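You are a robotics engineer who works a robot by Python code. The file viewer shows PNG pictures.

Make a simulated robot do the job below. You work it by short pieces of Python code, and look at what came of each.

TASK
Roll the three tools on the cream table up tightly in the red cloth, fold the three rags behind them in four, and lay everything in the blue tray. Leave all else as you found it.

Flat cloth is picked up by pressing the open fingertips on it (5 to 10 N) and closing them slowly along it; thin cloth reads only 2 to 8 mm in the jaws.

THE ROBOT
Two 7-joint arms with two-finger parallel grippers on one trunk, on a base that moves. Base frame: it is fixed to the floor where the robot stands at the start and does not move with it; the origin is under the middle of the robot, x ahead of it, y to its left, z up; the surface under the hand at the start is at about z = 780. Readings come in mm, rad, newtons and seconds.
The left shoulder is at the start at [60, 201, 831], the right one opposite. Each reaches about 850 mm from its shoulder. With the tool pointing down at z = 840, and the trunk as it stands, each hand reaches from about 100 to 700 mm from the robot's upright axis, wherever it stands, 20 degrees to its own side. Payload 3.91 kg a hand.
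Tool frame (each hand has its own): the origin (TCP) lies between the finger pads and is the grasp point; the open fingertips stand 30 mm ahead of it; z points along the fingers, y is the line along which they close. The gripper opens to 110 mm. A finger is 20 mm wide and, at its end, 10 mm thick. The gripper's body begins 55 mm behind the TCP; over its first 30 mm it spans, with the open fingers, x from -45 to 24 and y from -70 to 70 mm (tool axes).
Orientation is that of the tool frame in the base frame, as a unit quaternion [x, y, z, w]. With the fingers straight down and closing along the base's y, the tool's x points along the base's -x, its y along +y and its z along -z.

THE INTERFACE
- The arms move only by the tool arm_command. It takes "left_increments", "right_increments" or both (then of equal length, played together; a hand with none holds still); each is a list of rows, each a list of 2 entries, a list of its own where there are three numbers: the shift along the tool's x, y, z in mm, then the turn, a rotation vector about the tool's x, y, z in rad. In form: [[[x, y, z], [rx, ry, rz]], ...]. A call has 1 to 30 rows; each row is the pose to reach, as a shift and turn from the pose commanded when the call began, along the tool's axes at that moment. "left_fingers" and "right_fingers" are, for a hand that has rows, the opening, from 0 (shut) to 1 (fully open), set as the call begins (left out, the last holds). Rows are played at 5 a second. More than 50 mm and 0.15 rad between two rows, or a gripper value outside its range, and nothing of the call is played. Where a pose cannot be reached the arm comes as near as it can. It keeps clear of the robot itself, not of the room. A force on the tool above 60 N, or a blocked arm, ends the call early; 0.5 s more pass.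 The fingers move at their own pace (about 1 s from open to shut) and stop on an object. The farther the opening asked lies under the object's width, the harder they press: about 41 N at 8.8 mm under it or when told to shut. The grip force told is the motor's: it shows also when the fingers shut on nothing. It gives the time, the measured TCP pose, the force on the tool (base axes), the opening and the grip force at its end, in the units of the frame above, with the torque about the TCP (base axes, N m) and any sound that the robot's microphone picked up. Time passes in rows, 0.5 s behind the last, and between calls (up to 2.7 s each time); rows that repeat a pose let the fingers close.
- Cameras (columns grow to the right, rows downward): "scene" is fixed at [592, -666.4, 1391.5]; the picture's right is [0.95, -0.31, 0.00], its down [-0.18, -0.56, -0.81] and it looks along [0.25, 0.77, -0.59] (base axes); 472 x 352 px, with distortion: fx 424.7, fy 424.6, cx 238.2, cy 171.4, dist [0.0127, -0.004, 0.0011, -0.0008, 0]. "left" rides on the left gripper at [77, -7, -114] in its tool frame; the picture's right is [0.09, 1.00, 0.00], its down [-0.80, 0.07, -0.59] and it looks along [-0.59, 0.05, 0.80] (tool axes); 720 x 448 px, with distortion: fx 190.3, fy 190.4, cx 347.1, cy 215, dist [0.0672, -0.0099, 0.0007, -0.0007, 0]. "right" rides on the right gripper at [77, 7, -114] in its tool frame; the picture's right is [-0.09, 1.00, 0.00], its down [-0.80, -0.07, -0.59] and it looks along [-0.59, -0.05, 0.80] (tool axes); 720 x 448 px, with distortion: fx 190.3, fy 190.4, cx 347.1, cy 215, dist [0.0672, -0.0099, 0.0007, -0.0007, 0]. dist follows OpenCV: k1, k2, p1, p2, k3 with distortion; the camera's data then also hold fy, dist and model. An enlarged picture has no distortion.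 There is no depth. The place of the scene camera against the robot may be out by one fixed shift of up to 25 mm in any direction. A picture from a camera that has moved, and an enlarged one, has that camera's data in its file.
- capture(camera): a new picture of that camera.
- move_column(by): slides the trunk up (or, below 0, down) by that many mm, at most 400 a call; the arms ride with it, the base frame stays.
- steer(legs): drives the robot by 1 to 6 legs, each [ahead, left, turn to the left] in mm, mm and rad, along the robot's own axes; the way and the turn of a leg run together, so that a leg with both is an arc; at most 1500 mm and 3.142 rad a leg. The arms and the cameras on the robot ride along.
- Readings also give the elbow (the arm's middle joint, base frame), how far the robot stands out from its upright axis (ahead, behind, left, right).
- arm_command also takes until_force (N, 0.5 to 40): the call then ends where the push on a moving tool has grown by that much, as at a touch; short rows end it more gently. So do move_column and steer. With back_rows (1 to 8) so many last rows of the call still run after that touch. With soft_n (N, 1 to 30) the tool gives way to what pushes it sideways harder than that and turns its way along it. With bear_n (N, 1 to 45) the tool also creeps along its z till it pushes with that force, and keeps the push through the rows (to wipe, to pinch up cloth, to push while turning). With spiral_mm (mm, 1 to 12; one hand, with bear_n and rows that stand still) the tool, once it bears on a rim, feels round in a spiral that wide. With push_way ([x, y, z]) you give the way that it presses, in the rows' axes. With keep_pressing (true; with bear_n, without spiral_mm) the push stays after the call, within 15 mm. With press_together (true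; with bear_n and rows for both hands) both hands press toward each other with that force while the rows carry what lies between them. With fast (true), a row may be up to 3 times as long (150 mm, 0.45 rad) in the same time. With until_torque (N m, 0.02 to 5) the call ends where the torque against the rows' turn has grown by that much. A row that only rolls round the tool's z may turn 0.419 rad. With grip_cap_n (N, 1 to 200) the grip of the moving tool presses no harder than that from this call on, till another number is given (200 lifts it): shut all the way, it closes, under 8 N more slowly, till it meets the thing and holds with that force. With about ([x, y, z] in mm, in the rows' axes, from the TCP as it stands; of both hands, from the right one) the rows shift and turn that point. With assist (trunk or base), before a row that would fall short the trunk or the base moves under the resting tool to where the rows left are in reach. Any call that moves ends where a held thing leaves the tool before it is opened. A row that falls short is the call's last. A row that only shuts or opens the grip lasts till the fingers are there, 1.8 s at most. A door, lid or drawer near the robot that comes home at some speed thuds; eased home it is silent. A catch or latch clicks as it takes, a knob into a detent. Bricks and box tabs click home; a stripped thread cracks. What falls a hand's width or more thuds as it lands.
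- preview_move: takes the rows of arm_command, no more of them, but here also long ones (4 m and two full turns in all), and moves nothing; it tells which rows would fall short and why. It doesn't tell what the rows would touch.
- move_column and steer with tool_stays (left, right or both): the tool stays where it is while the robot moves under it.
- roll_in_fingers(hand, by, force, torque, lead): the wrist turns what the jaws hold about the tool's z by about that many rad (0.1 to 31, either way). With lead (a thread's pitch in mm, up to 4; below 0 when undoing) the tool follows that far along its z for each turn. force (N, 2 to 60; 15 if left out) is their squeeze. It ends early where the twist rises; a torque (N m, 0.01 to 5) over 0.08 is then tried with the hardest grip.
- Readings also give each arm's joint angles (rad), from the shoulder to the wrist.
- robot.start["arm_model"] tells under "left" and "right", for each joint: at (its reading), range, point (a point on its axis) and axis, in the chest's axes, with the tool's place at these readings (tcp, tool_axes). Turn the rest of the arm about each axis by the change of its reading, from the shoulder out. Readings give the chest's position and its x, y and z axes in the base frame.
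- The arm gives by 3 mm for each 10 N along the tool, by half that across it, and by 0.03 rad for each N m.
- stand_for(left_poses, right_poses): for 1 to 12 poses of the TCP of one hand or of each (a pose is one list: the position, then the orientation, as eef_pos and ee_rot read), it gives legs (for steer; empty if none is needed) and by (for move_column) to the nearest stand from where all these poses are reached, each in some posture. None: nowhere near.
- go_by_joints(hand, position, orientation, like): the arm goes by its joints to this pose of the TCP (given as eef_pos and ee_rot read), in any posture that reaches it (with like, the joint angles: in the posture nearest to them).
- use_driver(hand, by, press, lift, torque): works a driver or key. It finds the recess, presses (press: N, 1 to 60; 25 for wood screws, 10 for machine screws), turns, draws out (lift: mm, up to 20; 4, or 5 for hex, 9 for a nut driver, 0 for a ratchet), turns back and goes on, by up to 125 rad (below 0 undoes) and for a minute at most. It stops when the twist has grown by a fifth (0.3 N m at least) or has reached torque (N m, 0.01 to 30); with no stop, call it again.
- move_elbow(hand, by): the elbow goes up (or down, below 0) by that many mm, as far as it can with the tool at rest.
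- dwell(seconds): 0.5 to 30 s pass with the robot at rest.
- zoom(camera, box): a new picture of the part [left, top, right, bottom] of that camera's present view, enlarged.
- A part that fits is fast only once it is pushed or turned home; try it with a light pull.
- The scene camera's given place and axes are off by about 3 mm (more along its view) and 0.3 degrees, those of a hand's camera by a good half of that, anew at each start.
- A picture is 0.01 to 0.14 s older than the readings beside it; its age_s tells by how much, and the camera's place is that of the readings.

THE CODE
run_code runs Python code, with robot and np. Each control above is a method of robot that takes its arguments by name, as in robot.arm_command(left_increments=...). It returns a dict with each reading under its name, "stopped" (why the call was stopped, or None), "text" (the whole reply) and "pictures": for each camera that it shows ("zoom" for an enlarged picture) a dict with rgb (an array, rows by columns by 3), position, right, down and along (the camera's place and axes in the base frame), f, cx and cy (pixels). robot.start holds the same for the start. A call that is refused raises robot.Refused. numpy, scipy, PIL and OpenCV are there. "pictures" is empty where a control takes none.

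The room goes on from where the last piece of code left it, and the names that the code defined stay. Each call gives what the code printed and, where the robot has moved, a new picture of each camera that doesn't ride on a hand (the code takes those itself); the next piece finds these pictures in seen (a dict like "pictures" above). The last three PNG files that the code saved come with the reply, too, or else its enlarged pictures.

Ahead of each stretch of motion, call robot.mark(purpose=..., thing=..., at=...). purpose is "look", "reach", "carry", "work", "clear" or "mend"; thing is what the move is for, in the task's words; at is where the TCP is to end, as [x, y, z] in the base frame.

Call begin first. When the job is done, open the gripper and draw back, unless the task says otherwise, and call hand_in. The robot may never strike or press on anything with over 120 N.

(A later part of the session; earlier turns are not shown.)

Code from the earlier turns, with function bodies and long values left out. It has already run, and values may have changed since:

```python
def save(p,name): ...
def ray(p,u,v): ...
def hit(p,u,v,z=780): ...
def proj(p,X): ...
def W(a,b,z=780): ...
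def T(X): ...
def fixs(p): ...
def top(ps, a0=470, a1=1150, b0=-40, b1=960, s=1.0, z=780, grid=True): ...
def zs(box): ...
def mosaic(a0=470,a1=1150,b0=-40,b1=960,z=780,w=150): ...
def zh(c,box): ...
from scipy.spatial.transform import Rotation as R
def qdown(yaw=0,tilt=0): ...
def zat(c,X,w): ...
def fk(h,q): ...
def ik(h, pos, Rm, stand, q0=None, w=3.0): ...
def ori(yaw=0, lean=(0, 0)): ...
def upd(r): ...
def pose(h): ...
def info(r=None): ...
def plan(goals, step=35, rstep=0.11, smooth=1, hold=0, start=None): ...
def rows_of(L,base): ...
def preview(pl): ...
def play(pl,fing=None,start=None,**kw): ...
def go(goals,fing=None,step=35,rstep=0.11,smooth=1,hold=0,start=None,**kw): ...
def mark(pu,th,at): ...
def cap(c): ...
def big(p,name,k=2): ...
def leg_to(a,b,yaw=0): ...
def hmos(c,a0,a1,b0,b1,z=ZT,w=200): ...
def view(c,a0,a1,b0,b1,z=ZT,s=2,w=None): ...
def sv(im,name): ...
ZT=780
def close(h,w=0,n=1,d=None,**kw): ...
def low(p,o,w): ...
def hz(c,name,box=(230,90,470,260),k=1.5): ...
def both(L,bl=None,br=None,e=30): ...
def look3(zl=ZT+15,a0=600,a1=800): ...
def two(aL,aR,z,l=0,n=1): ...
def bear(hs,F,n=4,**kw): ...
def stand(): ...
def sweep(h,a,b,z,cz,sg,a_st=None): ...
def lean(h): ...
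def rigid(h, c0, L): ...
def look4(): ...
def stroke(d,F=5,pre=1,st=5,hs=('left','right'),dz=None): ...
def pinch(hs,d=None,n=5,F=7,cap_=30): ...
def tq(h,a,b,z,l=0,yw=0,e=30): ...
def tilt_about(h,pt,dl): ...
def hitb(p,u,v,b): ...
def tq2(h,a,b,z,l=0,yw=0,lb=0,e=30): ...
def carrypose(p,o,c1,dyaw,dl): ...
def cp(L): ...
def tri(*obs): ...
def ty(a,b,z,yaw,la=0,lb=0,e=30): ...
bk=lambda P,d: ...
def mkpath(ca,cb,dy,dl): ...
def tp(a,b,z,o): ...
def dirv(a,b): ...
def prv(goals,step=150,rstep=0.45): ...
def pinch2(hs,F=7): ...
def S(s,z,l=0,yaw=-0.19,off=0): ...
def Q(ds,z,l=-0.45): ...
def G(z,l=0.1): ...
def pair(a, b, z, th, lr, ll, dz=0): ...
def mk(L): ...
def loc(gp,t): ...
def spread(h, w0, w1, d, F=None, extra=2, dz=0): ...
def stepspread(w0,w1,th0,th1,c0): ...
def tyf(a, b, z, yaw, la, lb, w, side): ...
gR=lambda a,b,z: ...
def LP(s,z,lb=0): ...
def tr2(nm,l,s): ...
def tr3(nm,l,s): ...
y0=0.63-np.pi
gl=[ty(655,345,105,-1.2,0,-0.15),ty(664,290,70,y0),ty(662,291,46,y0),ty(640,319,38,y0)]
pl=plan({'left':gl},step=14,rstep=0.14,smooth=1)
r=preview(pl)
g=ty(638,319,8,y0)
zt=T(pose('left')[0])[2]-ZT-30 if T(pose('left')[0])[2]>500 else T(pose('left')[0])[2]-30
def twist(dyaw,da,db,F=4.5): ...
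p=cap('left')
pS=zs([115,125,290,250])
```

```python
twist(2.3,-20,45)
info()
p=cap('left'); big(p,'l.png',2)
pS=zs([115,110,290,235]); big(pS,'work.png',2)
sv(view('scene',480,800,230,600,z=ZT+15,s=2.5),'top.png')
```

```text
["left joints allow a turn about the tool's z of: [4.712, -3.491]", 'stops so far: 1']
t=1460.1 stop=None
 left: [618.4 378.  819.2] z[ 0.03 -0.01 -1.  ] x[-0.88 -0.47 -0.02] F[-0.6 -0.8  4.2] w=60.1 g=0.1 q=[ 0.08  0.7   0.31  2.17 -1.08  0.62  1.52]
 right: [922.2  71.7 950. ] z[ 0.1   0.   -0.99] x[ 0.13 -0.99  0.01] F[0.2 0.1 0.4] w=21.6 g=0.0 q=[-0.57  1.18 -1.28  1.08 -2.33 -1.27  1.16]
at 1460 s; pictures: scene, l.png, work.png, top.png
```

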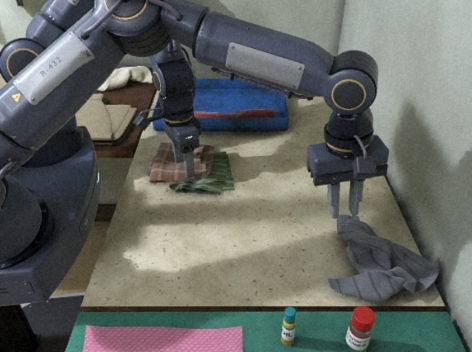

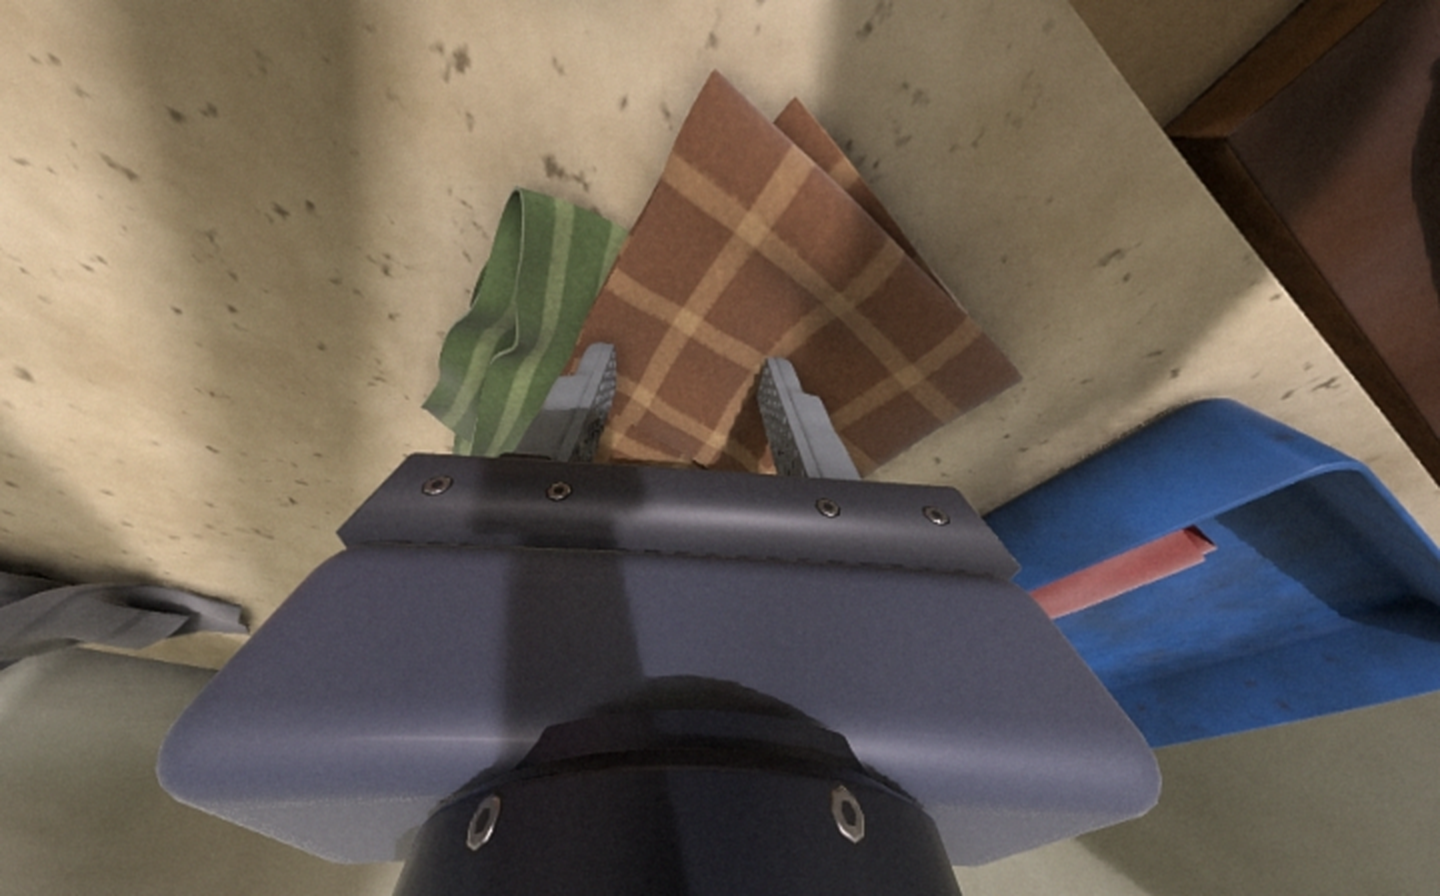

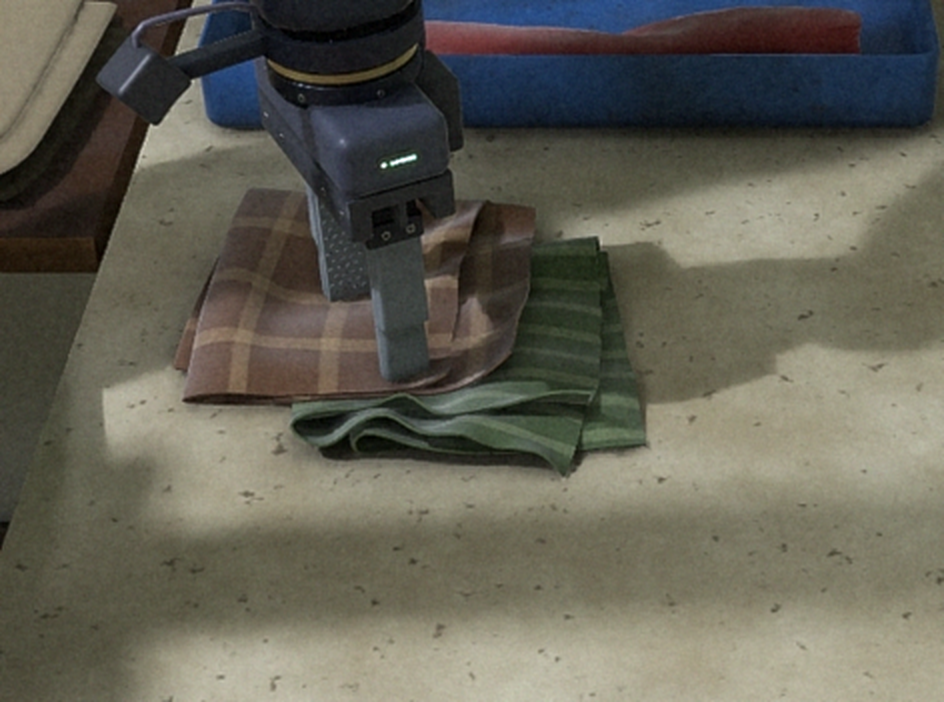

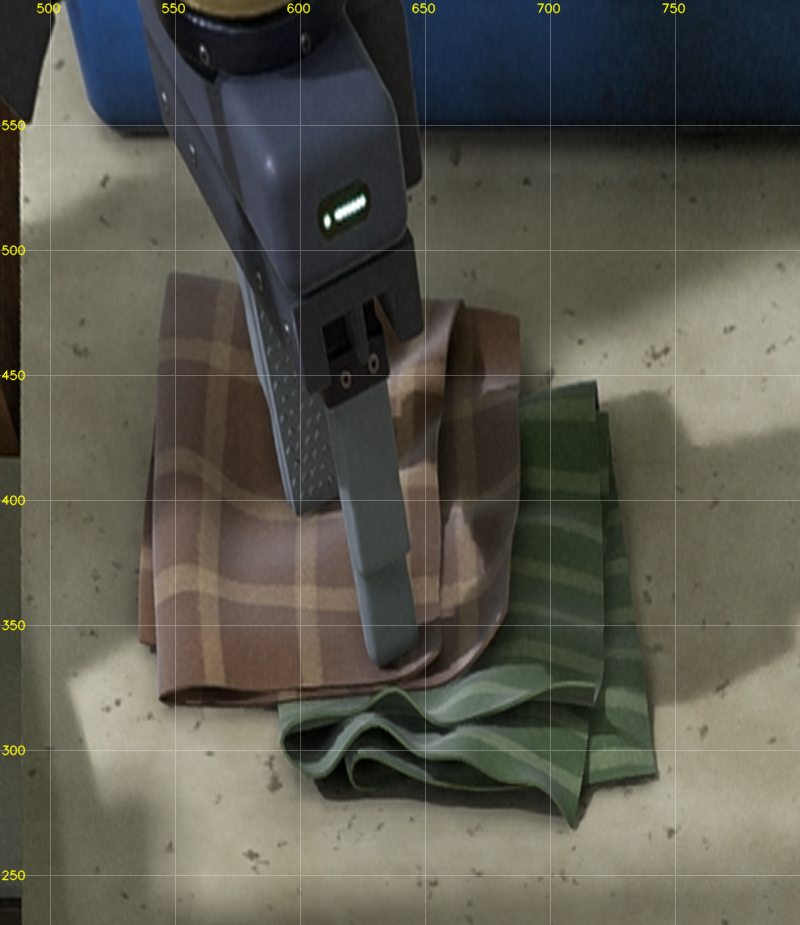

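```python
gl=[ty(619,380,45,0.49),ty(626,425,62,0.25),ty(637,466,45,-0.05,0,-0.04)]
mark('reach','brown and green rags',gl[-1][0])
go({'left':gl[:1]},step=12,smooth=0)
go({'left':gl[1:]},fing={'left':52},step=20,smooth=1)
info()
pL=cap('left'); big(pL,'l.png',2)
pS=zs([115,110,290,235]); big(pS,'work.png',2)
sv(view('left',500,760,300,600,z=ZT+12,s=2.5),'top.png')
```

```text
["left joints allow a turn about the tool's z of: [4.712, -3.316]", 'stops so far: 1']
["left joints allow a turn about the tool's z of: [3.84, -4.014]", 'stops so far: 1']
t=1463.0 stop=None
 left: [637.1 467.5 854.3] z[-0.   -0.04 -1.  ] x[-1.    0.05 -0.  ] F[-0.2 -0.1  0. ] w=52.1 g=0.0 q=[ 0.48  0.58  0.52  2.07 -0.9   0.78  0.53]
 right: [922.1  72.1 950.1] z[ 0.1   0.   -0.99] x[ 0.13 -0.99  0.01] F[ 0.3 -0.   0.4] w=21.6 g=0.0 q=[-0.57  1.18 -1.28  1.08 -2.33 -1.27  1.16]
at 1463 s; pictures: scene, l.png, work.png, top.png
```

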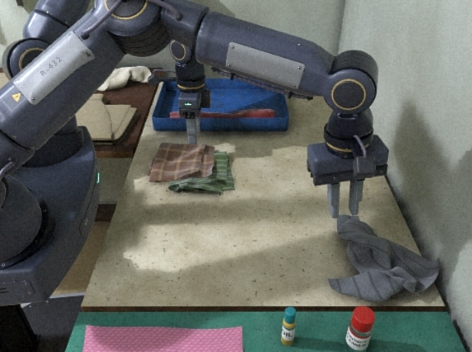

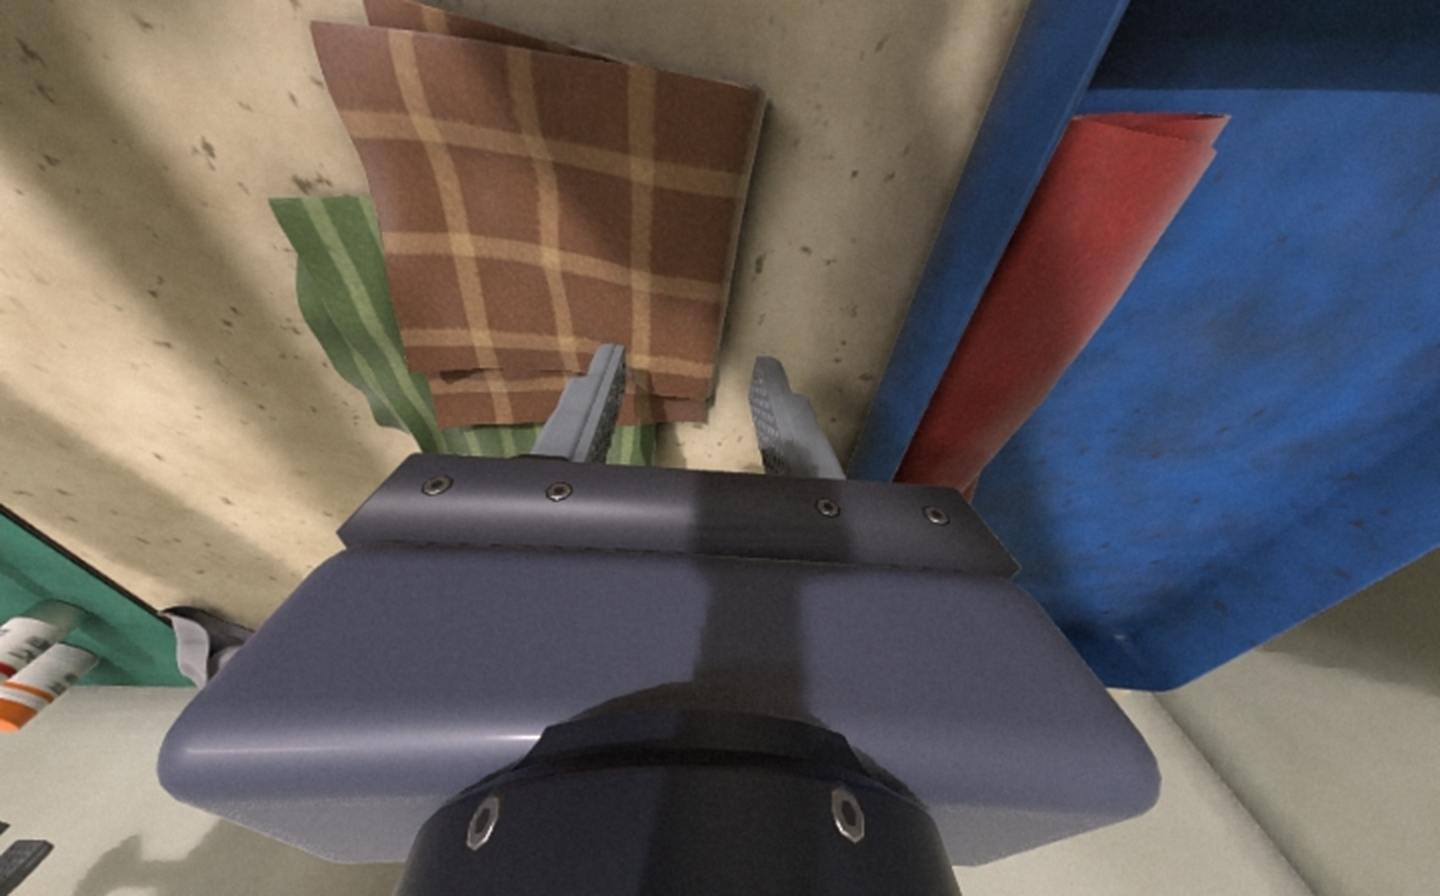

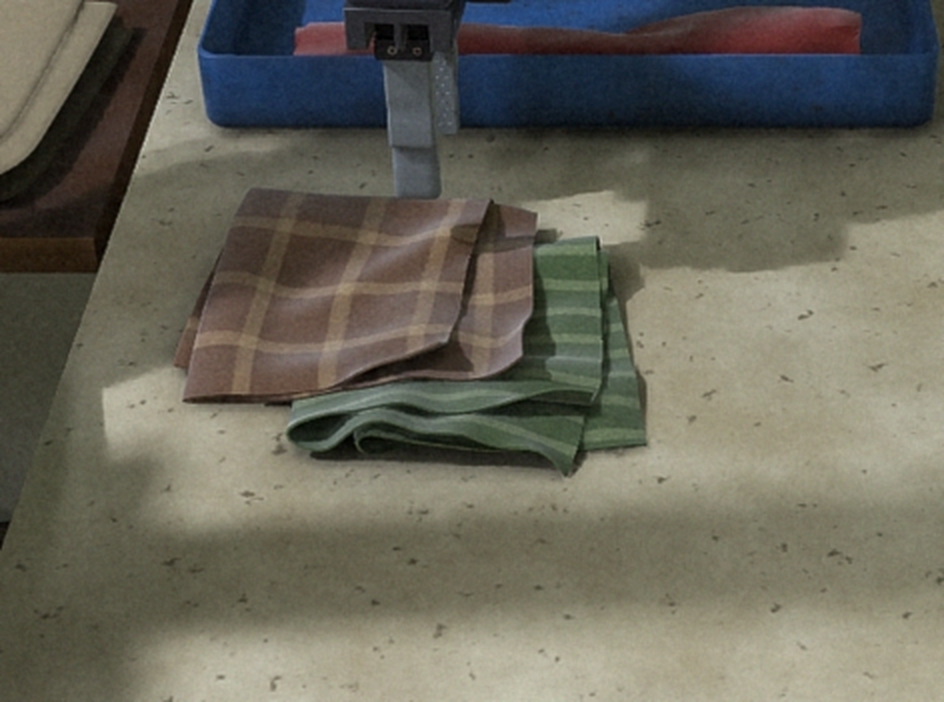

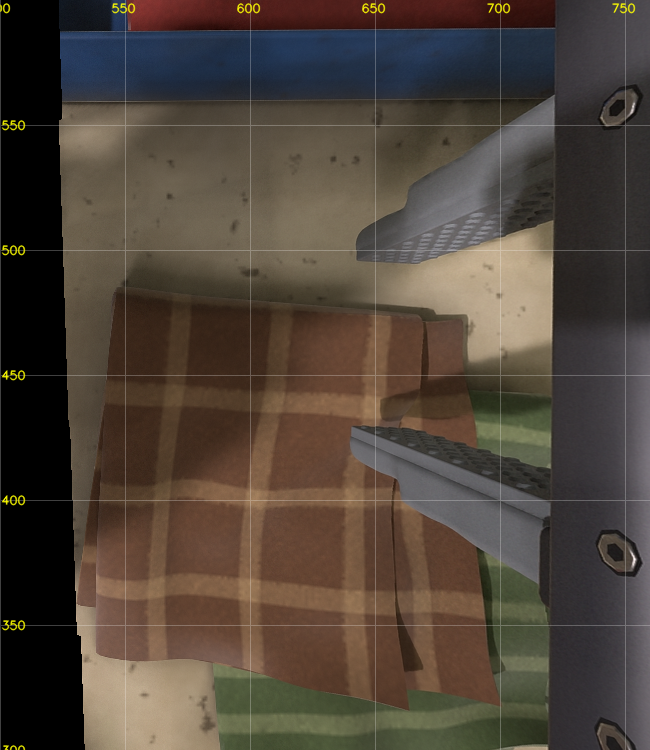

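```python
g=ty(645,460,7,-0.08,0,-0.06)
mark('reach','brown and green rags',g[0])
go({'left':[g]},fing={'left':46},step=10,smooth=0)
info()
pinch2(['left'],F=7)
info()
p=zh('left',[260,110,440,222]); big(p,'l.png',1)
pS=zs([115,110,290,235]); big(pS,'work.png',2)
```

```text
["left joints allow a turn about the tool's z of: [3.665, -4.189]", 'stops so far: 1']
t=1464.2 stop=None
 left: [645.  461.4 817.4] z[-0.   -0.06 -1.  ] x[-1.    0.08 -0.  ] F[-0.4  0.4  0.2] w=46.2 g=0.2 q=[ 0.45  0.69  0.46  2.04 -0.99  0.72  0.56]
 right: [922.2  72.3 950. ] z[ 0.1   0.   -0.99] x[ 0.13 -0.99  0.01] F[0.3 0.1 0.4] w=21.6 g=0.1 q=[-0.57  1.18 -1.28  1.08 -2.33 -1.27  1.16]
t=1469.4 stop=None
 left: [645.3 461.8 814.5] z[ 0.   -0.06 -1.  ] x[-1.    0.08 -0.01] F[-1.   1.1  7.5] w=11.3 g=25.8 q=[ 0.45  0.7   0.45  2.04 -1.    0.7   0.56]
 right: [922.   72.1 950.1] z[ 0.1   0.   -0.99] x[ 0.13 -0.99  0.01] F[0.4 0.  0.4] w=21.6 g=0.0 q=[-0.57  1.18 -1.28  1.08 -2.33 -1.27  1.16]
at 1469 s; pictures: scene, l.png, work.png
```

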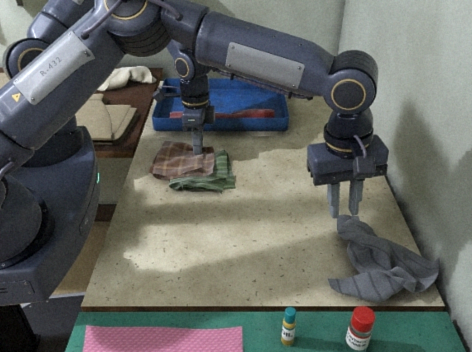

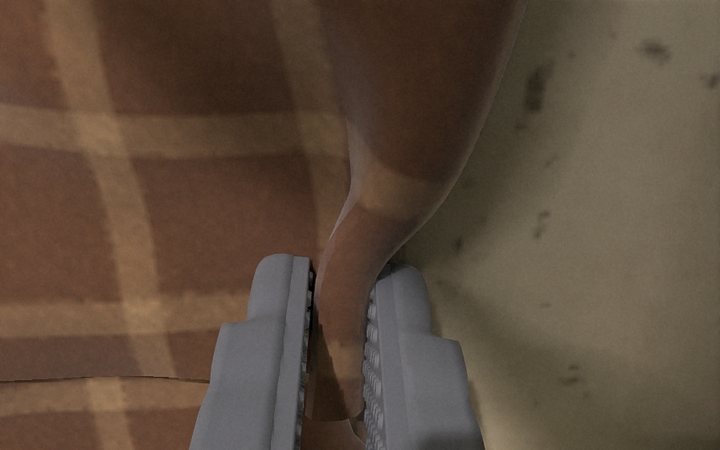

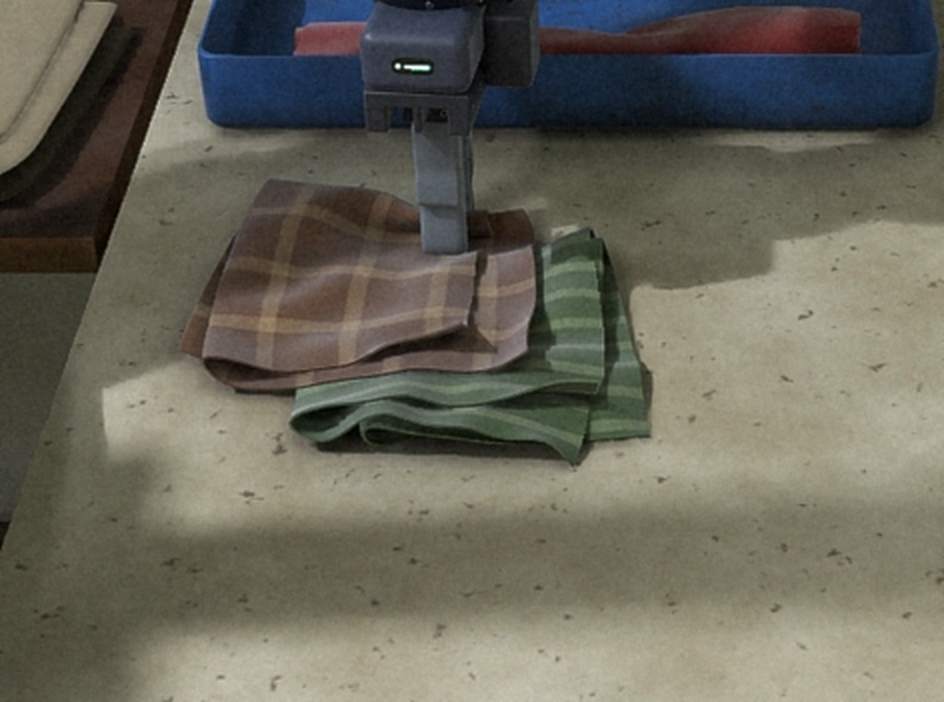

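```python
gl=[ty(644,478,28,-0.06,0,-0.25),ty(642,515,62,-0.03,0,-0.5),ty(640,556,88,0.0,0,-0.65)]
pl=plan({'left':gl},step=10,rstep=0.06,smooth=1)
r=preview(pl)
if 'every row' in r['text']:
    mark('carry','brown and green rags',ty(638,800,25,0)[0])
    play(pl)
info()
pL=cap('left'); big(pL,'l.png',2)
pS=zs([115,90,290,215]); big(pS,'work.png',2)
pR=cap('right'); big(pR,'r.png',2)
```

```text
preview: every row is in reach
["left joints allow a turn about the tool's z of: [3.316, -4.538]", 'stops so far: 1']
t=1473.3 stop=None
 left: [639.  574.  890.1] z[-0.  -0.6 -0.8] x[-1. -0.  0.] F[-0.4 -0.2 -0.6] w=11.1 g=25.2 q=[ 1.15  0.72  0.87  1.67 -0.31  1.17 -0.33]
 right: [922.1  72.5 950.1] z[ 0.1   0.   -0.99] x[ 0.13 -0.99  0.01] F[0.1 0.  0.4] w=21.6 g=0.0 q=[-0.57  1.18 -1.28  1.08 -2.33 -1.27  1.16]
at 1473 s; pictures: scene, l.png, work.png, r.png
```

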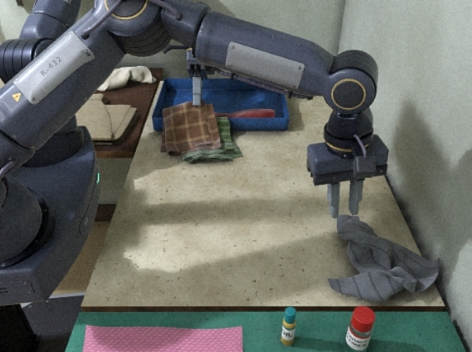

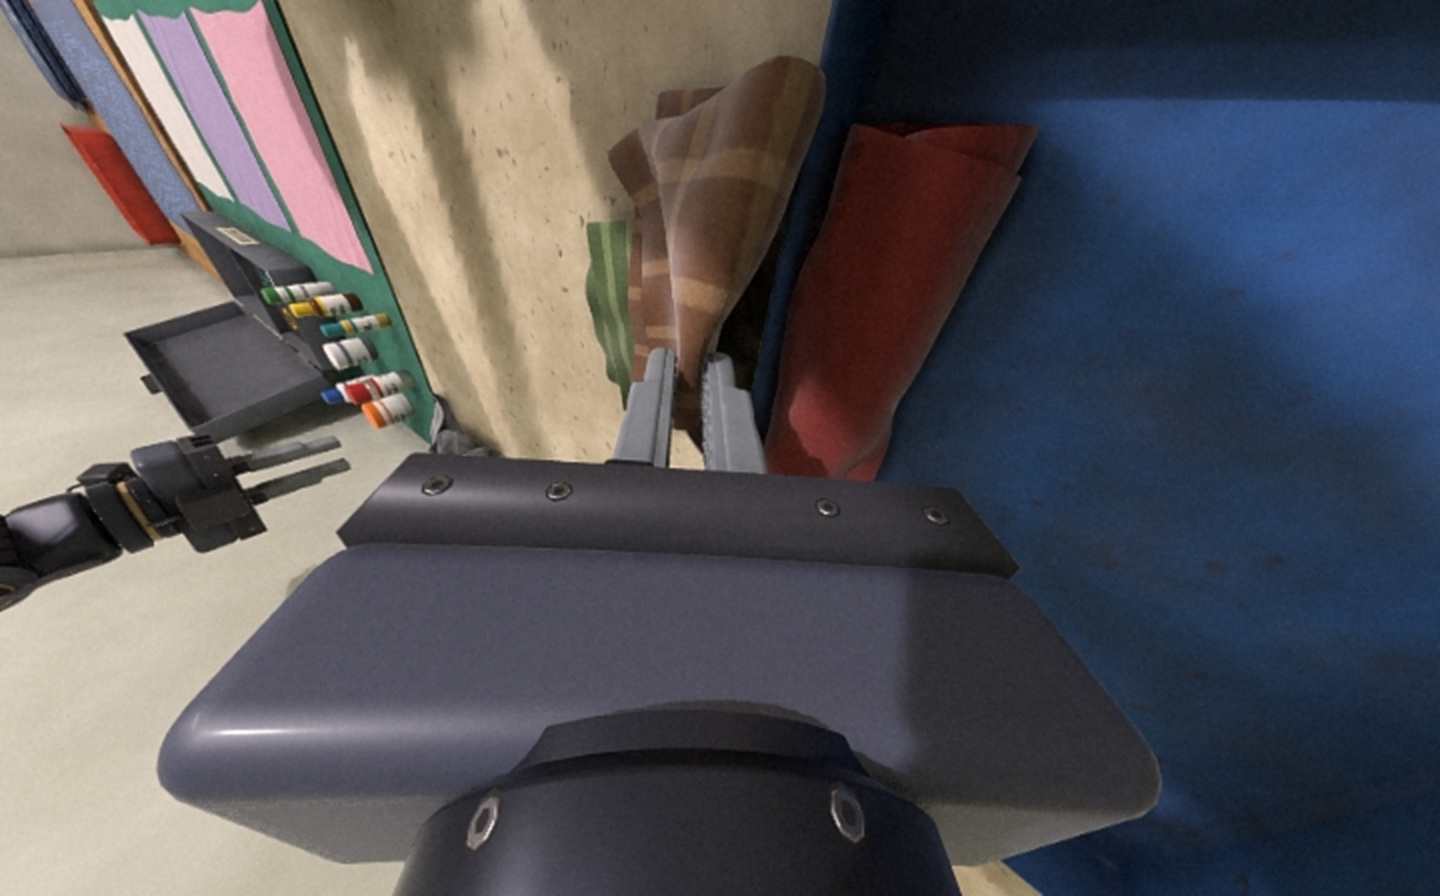

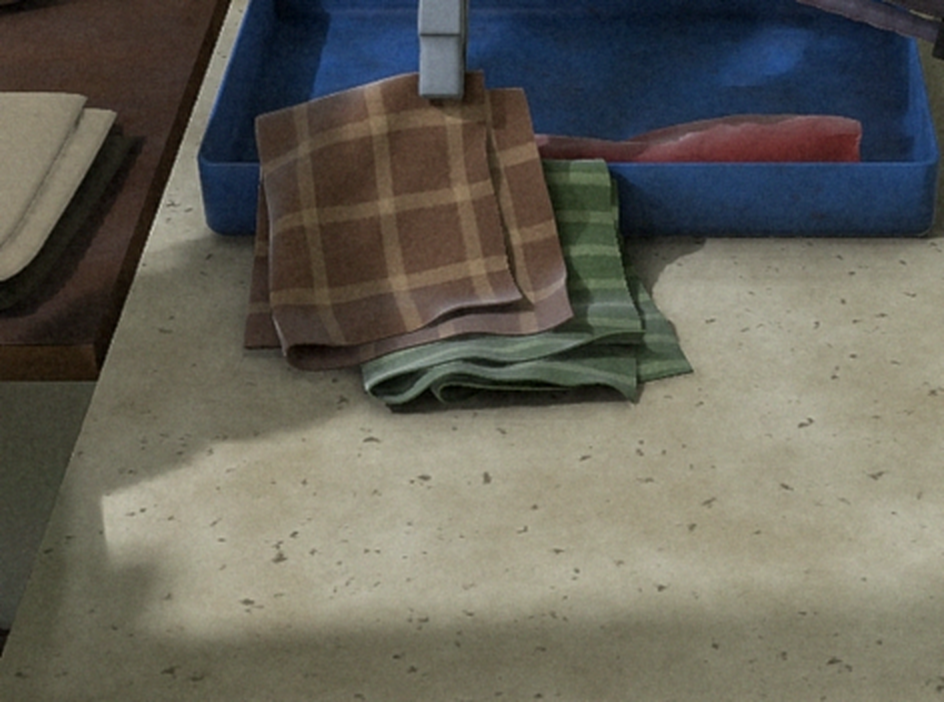

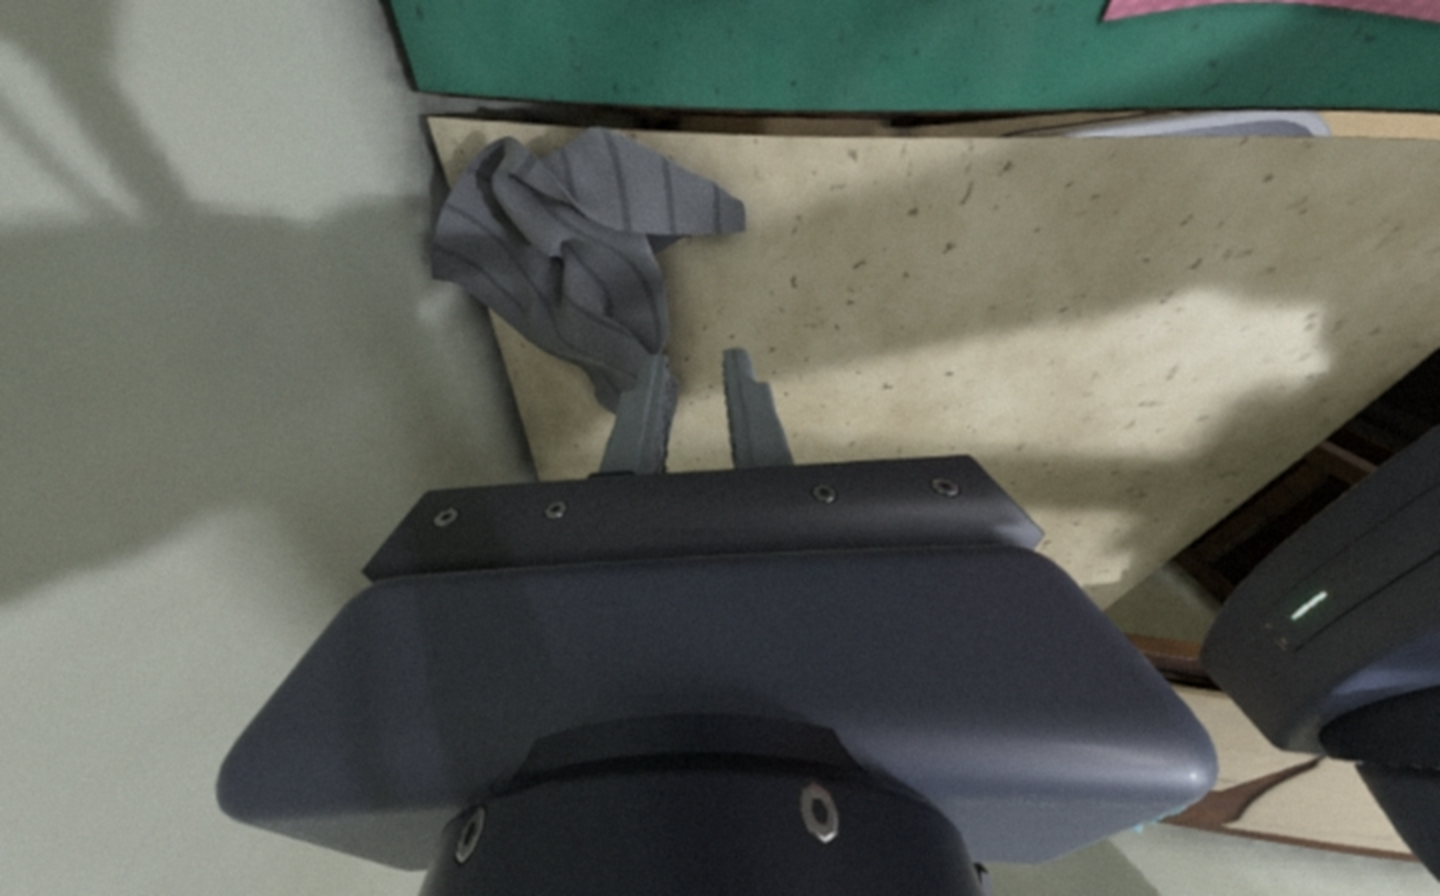

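```python
gl=[ty(638,600,96,0.0,0,-0.65),ty(636,660,90,0.0,0,-0.65)]
pl=plan({'left':gl},step=11,rstep=0.06,smooth=1)
r=preview(pl)
if 'every row' in r['text']:
    r=play(pl)
info(); print(r.get('left_elbow'), [k for k in r if 'elbow' in k])
pL=cap('left'); big(pL,'l.png',2)
pS=zs([125,60,300,190]); big(pS,'work.png',2)
```

```text
preview: every row is in reach
["left joints allow a turn about the tool's z of: [2.967, -4.014]", 'stops so far: 1']
t=1476.2 stop=None
 left: [635.7 677.7 893.4] z[-0.  -0.6 -0.8] x[-1. -0.  0.] F[-0.1 -0.1  0. ] w=11.1 g=25.4 q=[ 1.19  0.8   0.84  1.34 -0.34  1.43 -0.49]
 right: [922.1  72.5 950.1] z[ 0.1   0.   -0.99] x[ 0.13 -0.99  0.01] F[ 0.2 -0.   0.4] w=21.6 g=0.1 q=[-0.57  1.18 -1.28  1.08 -2.33 -1.27  1.16]
[562.0, 564.0, 1183.0] ['left_elbow', 'right_elbow']
at 1477 s; pictures: scene, l.png, work.png
```

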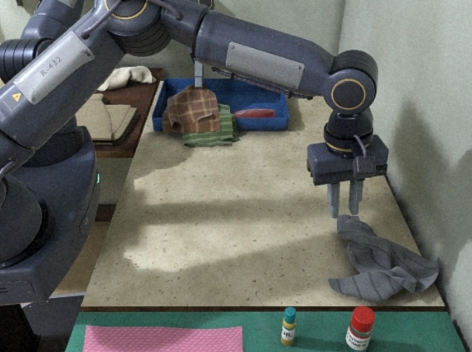

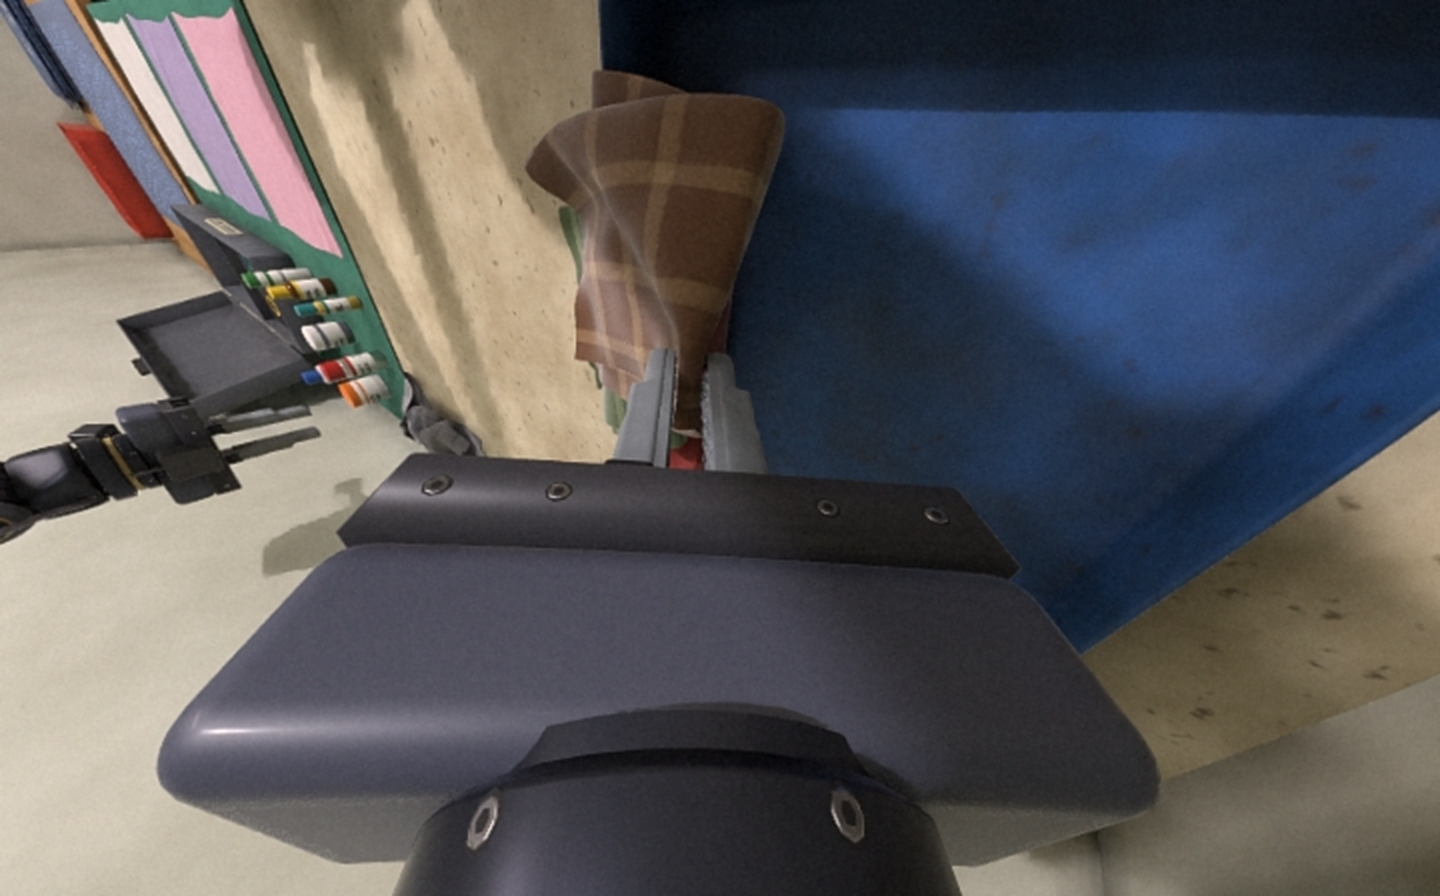

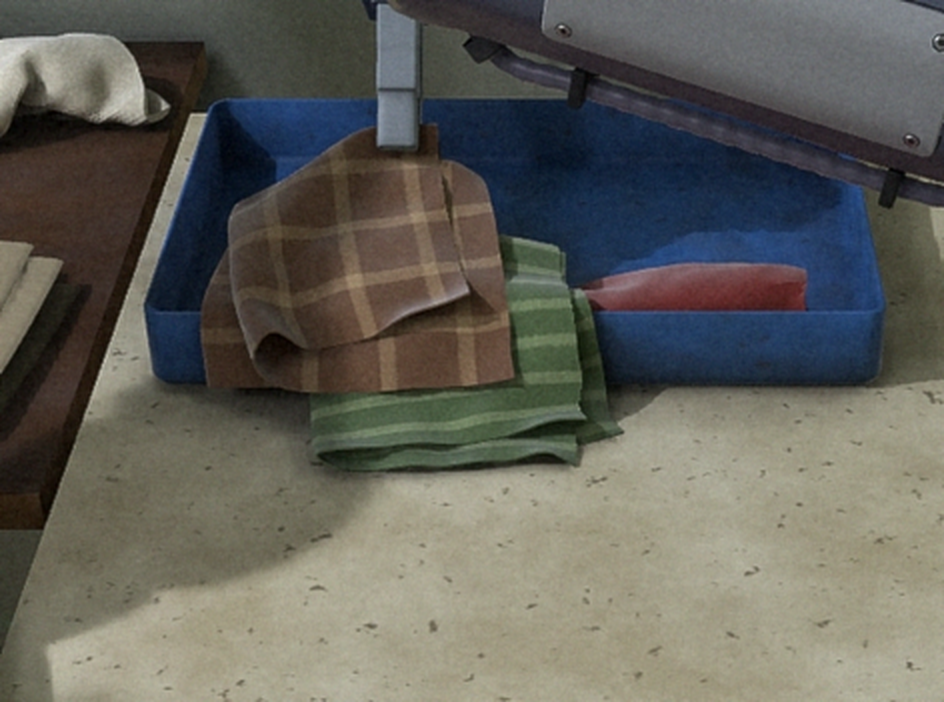

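```python
gl=[ty(635,690,76,0.0,0,-0.62),ty(634,730,64,0.0,0,-0.55)]
pl=plan({'left':gl},step=9,rstep=0.06,smooth=1)
r=preview(pl)
if 'every row' in r['text']:
    r=play(pl)
info(); print(T(np.array(r.get('left_elbow'))))
pL=cap('left'); big(pL,'l.png',2)
pS=zs([125,60,300,190]); big(pS,'work.png',2)
```

```text
preview: every row is in reach
STOPPED stopped in row 11 (left hand): the arm was blocked (forearm on something outside); the commanded pose is now the measured one
["left joints allow a turn about the tool's z of: [2.793, -4.014]", 'the left forearm leant on something, up to 61 N', 'hardest press of base, trunk or arm so far: 61 N', 'stops so far: 2', 'stopped in row 11 (left hand): the arm was blocked (forearm on something outside); the commanded pose is now the measured one']
t=1480.2 stop=stopped in row 11 (left hand): the arm was blocked (forearm on something outside); the commanded pose is now the measured one
 left: [633.8 729.7 857.7] z[-0.01 -0.54 -0.84] x[-1.    0.01  0.01] F[-0.3 -0.1 -0.1] w=11.1 g=25.3 q=[ 1.17  0.89  0.78  1.18 -0.45  1.45 -0.57]
 right: [921.8  71.7 949.9] z[ 0.1   0.   -0.99] x[ 0.13 -0.99  0.01] F[ 0.3 -0.1  0.4] w=21.6 g=0.0 q=[-0.57  1.18 -1.28  1.08 -2.33 -1.27  1.16]
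[ 374.02217385  718.0838485  1155.        ]
at 1480 s; hardest press of base, trunk or arm so far: 61 N; pictures: scene, l.png, work.png
```

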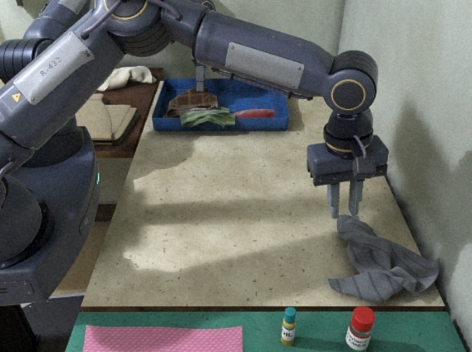

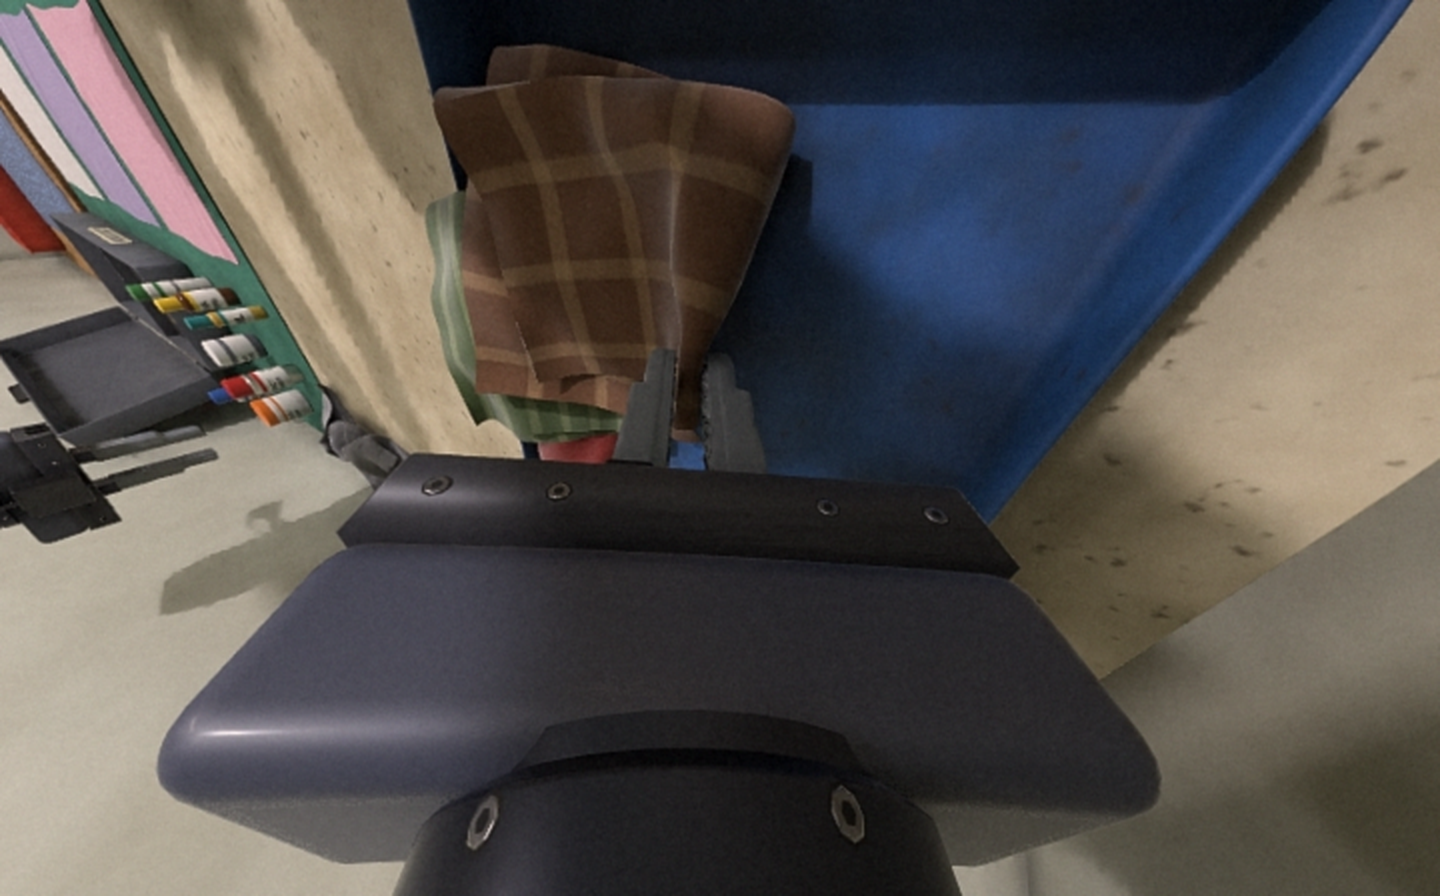

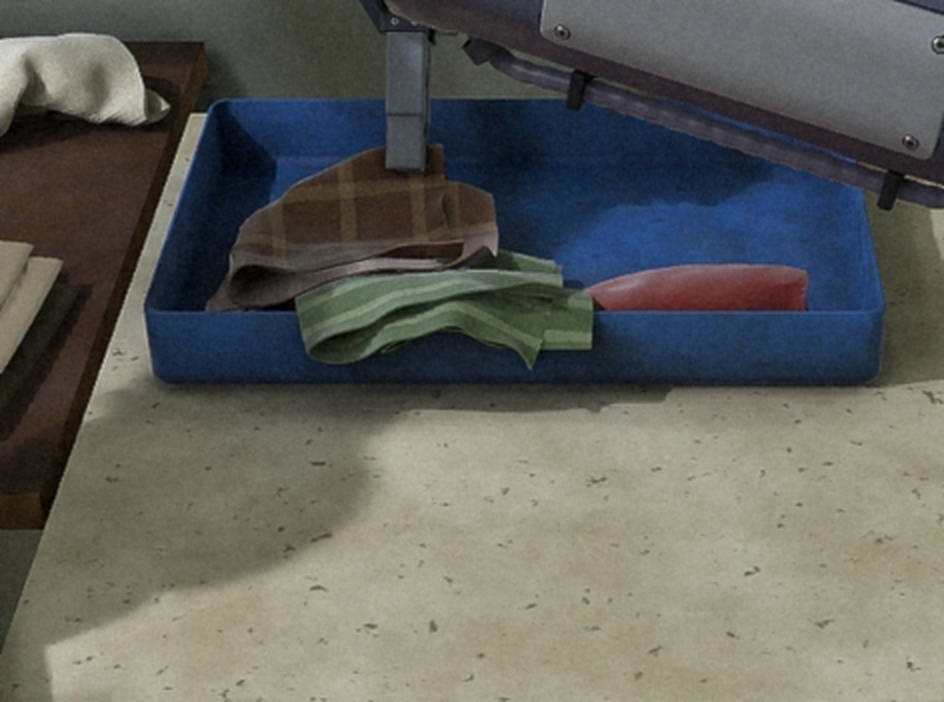

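```python
print(r['text'])
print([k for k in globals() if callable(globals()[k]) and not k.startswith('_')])
am=robot.start['arm_model']['left']; print(am)
pS=zs([100,0,260,120]); big(pS,'s.png',2)
```

```text
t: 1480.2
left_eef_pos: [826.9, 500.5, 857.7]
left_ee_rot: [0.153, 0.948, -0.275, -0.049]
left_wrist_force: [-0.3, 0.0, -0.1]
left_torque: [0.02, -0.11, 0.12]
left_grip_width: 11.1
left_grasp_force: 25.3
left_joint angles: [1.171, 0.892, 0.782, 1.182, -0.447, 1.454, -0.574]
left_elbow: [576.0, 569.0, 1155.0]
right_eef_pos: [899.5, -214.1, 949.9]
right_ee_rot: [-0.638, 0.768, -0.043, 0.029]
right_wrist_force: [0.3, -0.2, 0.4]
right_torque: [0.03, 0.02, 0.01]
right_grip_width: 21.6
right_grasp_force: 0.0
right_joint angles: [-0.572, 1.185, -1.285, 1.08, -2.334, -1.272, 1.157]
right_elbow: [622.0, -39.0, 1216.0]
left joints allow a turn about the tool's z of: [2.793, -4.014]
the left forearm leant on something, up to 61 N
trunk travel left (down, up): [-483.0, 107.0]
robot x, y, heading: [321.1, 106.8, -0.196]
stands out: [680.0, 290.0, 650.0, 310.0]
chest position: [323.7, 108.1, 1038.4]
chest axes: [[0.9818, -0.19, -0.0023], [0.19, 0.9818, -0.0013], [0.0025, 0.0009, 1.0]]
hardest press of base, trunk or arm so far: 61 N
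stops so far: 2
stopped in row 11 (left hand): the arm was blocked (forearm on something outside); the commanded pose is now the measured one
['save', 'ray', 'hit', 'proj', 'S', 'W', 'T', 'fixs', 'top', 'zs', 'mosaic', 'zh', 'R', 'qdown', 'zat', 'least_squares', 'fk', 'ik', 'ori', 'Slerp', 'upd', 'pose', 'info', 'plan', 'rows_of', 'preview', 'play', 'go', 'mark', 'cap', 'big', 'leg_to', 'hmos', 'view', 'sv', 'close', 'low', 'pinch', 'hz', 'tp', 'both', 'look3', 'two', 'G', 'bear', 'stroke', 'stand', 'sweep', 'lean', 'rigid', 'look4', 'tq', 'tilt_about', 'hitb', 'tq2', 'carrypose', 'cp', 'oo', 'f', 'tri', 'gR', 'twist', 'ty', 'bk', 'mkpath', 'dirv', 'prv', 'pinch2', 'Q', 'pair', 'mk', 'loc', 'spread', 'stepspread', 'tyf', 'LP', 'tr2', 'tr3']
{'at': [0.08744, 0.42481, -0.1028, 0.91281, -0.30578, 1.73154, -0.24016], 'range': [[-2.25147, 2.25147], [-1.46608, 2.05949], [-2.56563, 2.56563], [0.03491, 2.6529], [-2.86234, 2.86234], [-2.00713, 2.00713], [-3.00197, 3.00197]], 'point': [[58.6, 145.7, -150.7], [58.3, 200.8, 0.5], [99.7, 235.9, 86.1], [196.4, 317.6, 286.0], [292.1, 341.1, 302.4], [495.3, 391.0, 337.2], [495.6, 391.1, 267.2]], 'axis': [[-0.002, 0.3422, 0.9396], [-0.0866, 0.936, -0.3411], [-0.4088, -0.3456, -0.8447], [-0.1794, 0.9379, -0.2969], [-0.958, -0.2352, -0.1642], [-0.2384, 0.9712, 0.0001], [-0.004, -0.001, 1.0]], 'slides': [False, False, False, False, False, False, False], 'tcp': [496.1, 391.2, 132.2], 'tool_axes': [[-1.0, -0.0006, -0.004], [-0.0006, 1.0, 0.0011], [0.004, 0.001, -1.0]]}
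at 1480 s; hardest press of base, trunk or arm so far: 61 N; pictures: s.png
```

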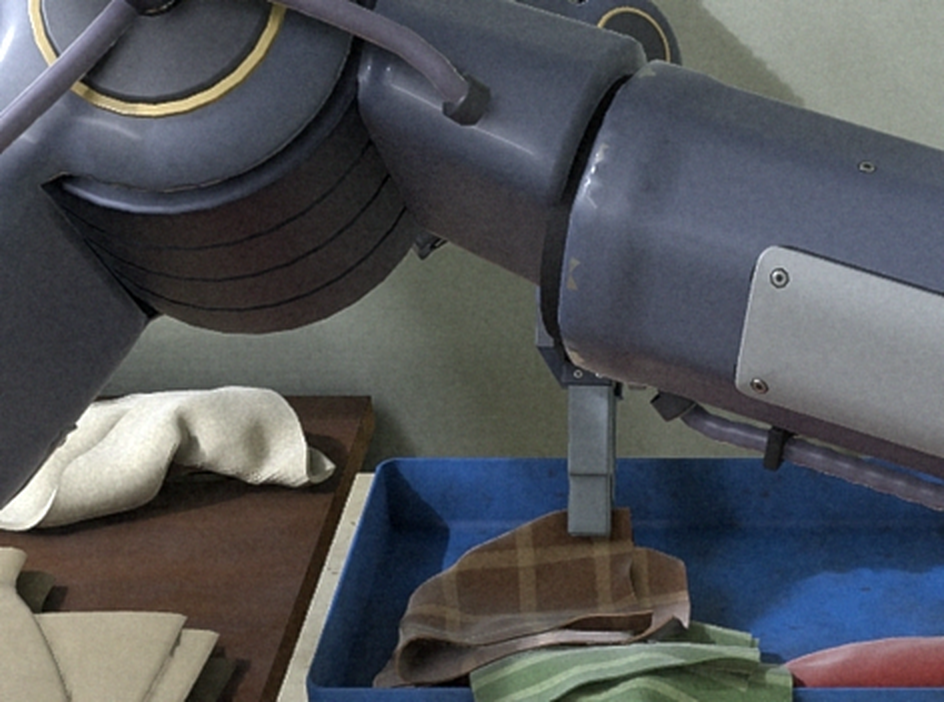

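```python
gl=[ty(634,712,54,0.0,0,-0.25)]
pl=plan({'left':gl},step=9,rstep=0.05,smooth=1)
r=preview(pl)
mark('mend','brown and green rags',gl[-1][0])
r=play(pl)
info(); print(T(np.array(r.get('left_elbow'))))
```

```text
preview: every row is in reach
["left joints allow a turn about the tool's z of: [2.793, -4.538]", 'hardest press of base, trunk or arm so far: 61 N', 'stops so far: 2']
t=1482.4 stop=None
 left: [633.3 719.7 863.6] z[ 0.   -0.25 -0.97] x[-1.    0.   -0.01] F[-0.5 -0.3 -0.4] w=11.1 g=25.2 q=[ 1.13  0.7   0.72  1.46 -0.6   1.16 -0.41]
 right: [921.7  71.5 950.1] z[ 0.1   0.   -0.99] x[ 0.13 -0.99  0.01] F[ 0.3 -0.2  0.4] w=21.6 g=0.1 q=[-0.57  1.18 -1.28  1.08 -2.33 -1.27  1.16]
[ 367.09464281  690.64283332 1212.        ]
at 1482 s; hardest press of base, trunk or arm so far: 61 N; pictures: scene
```

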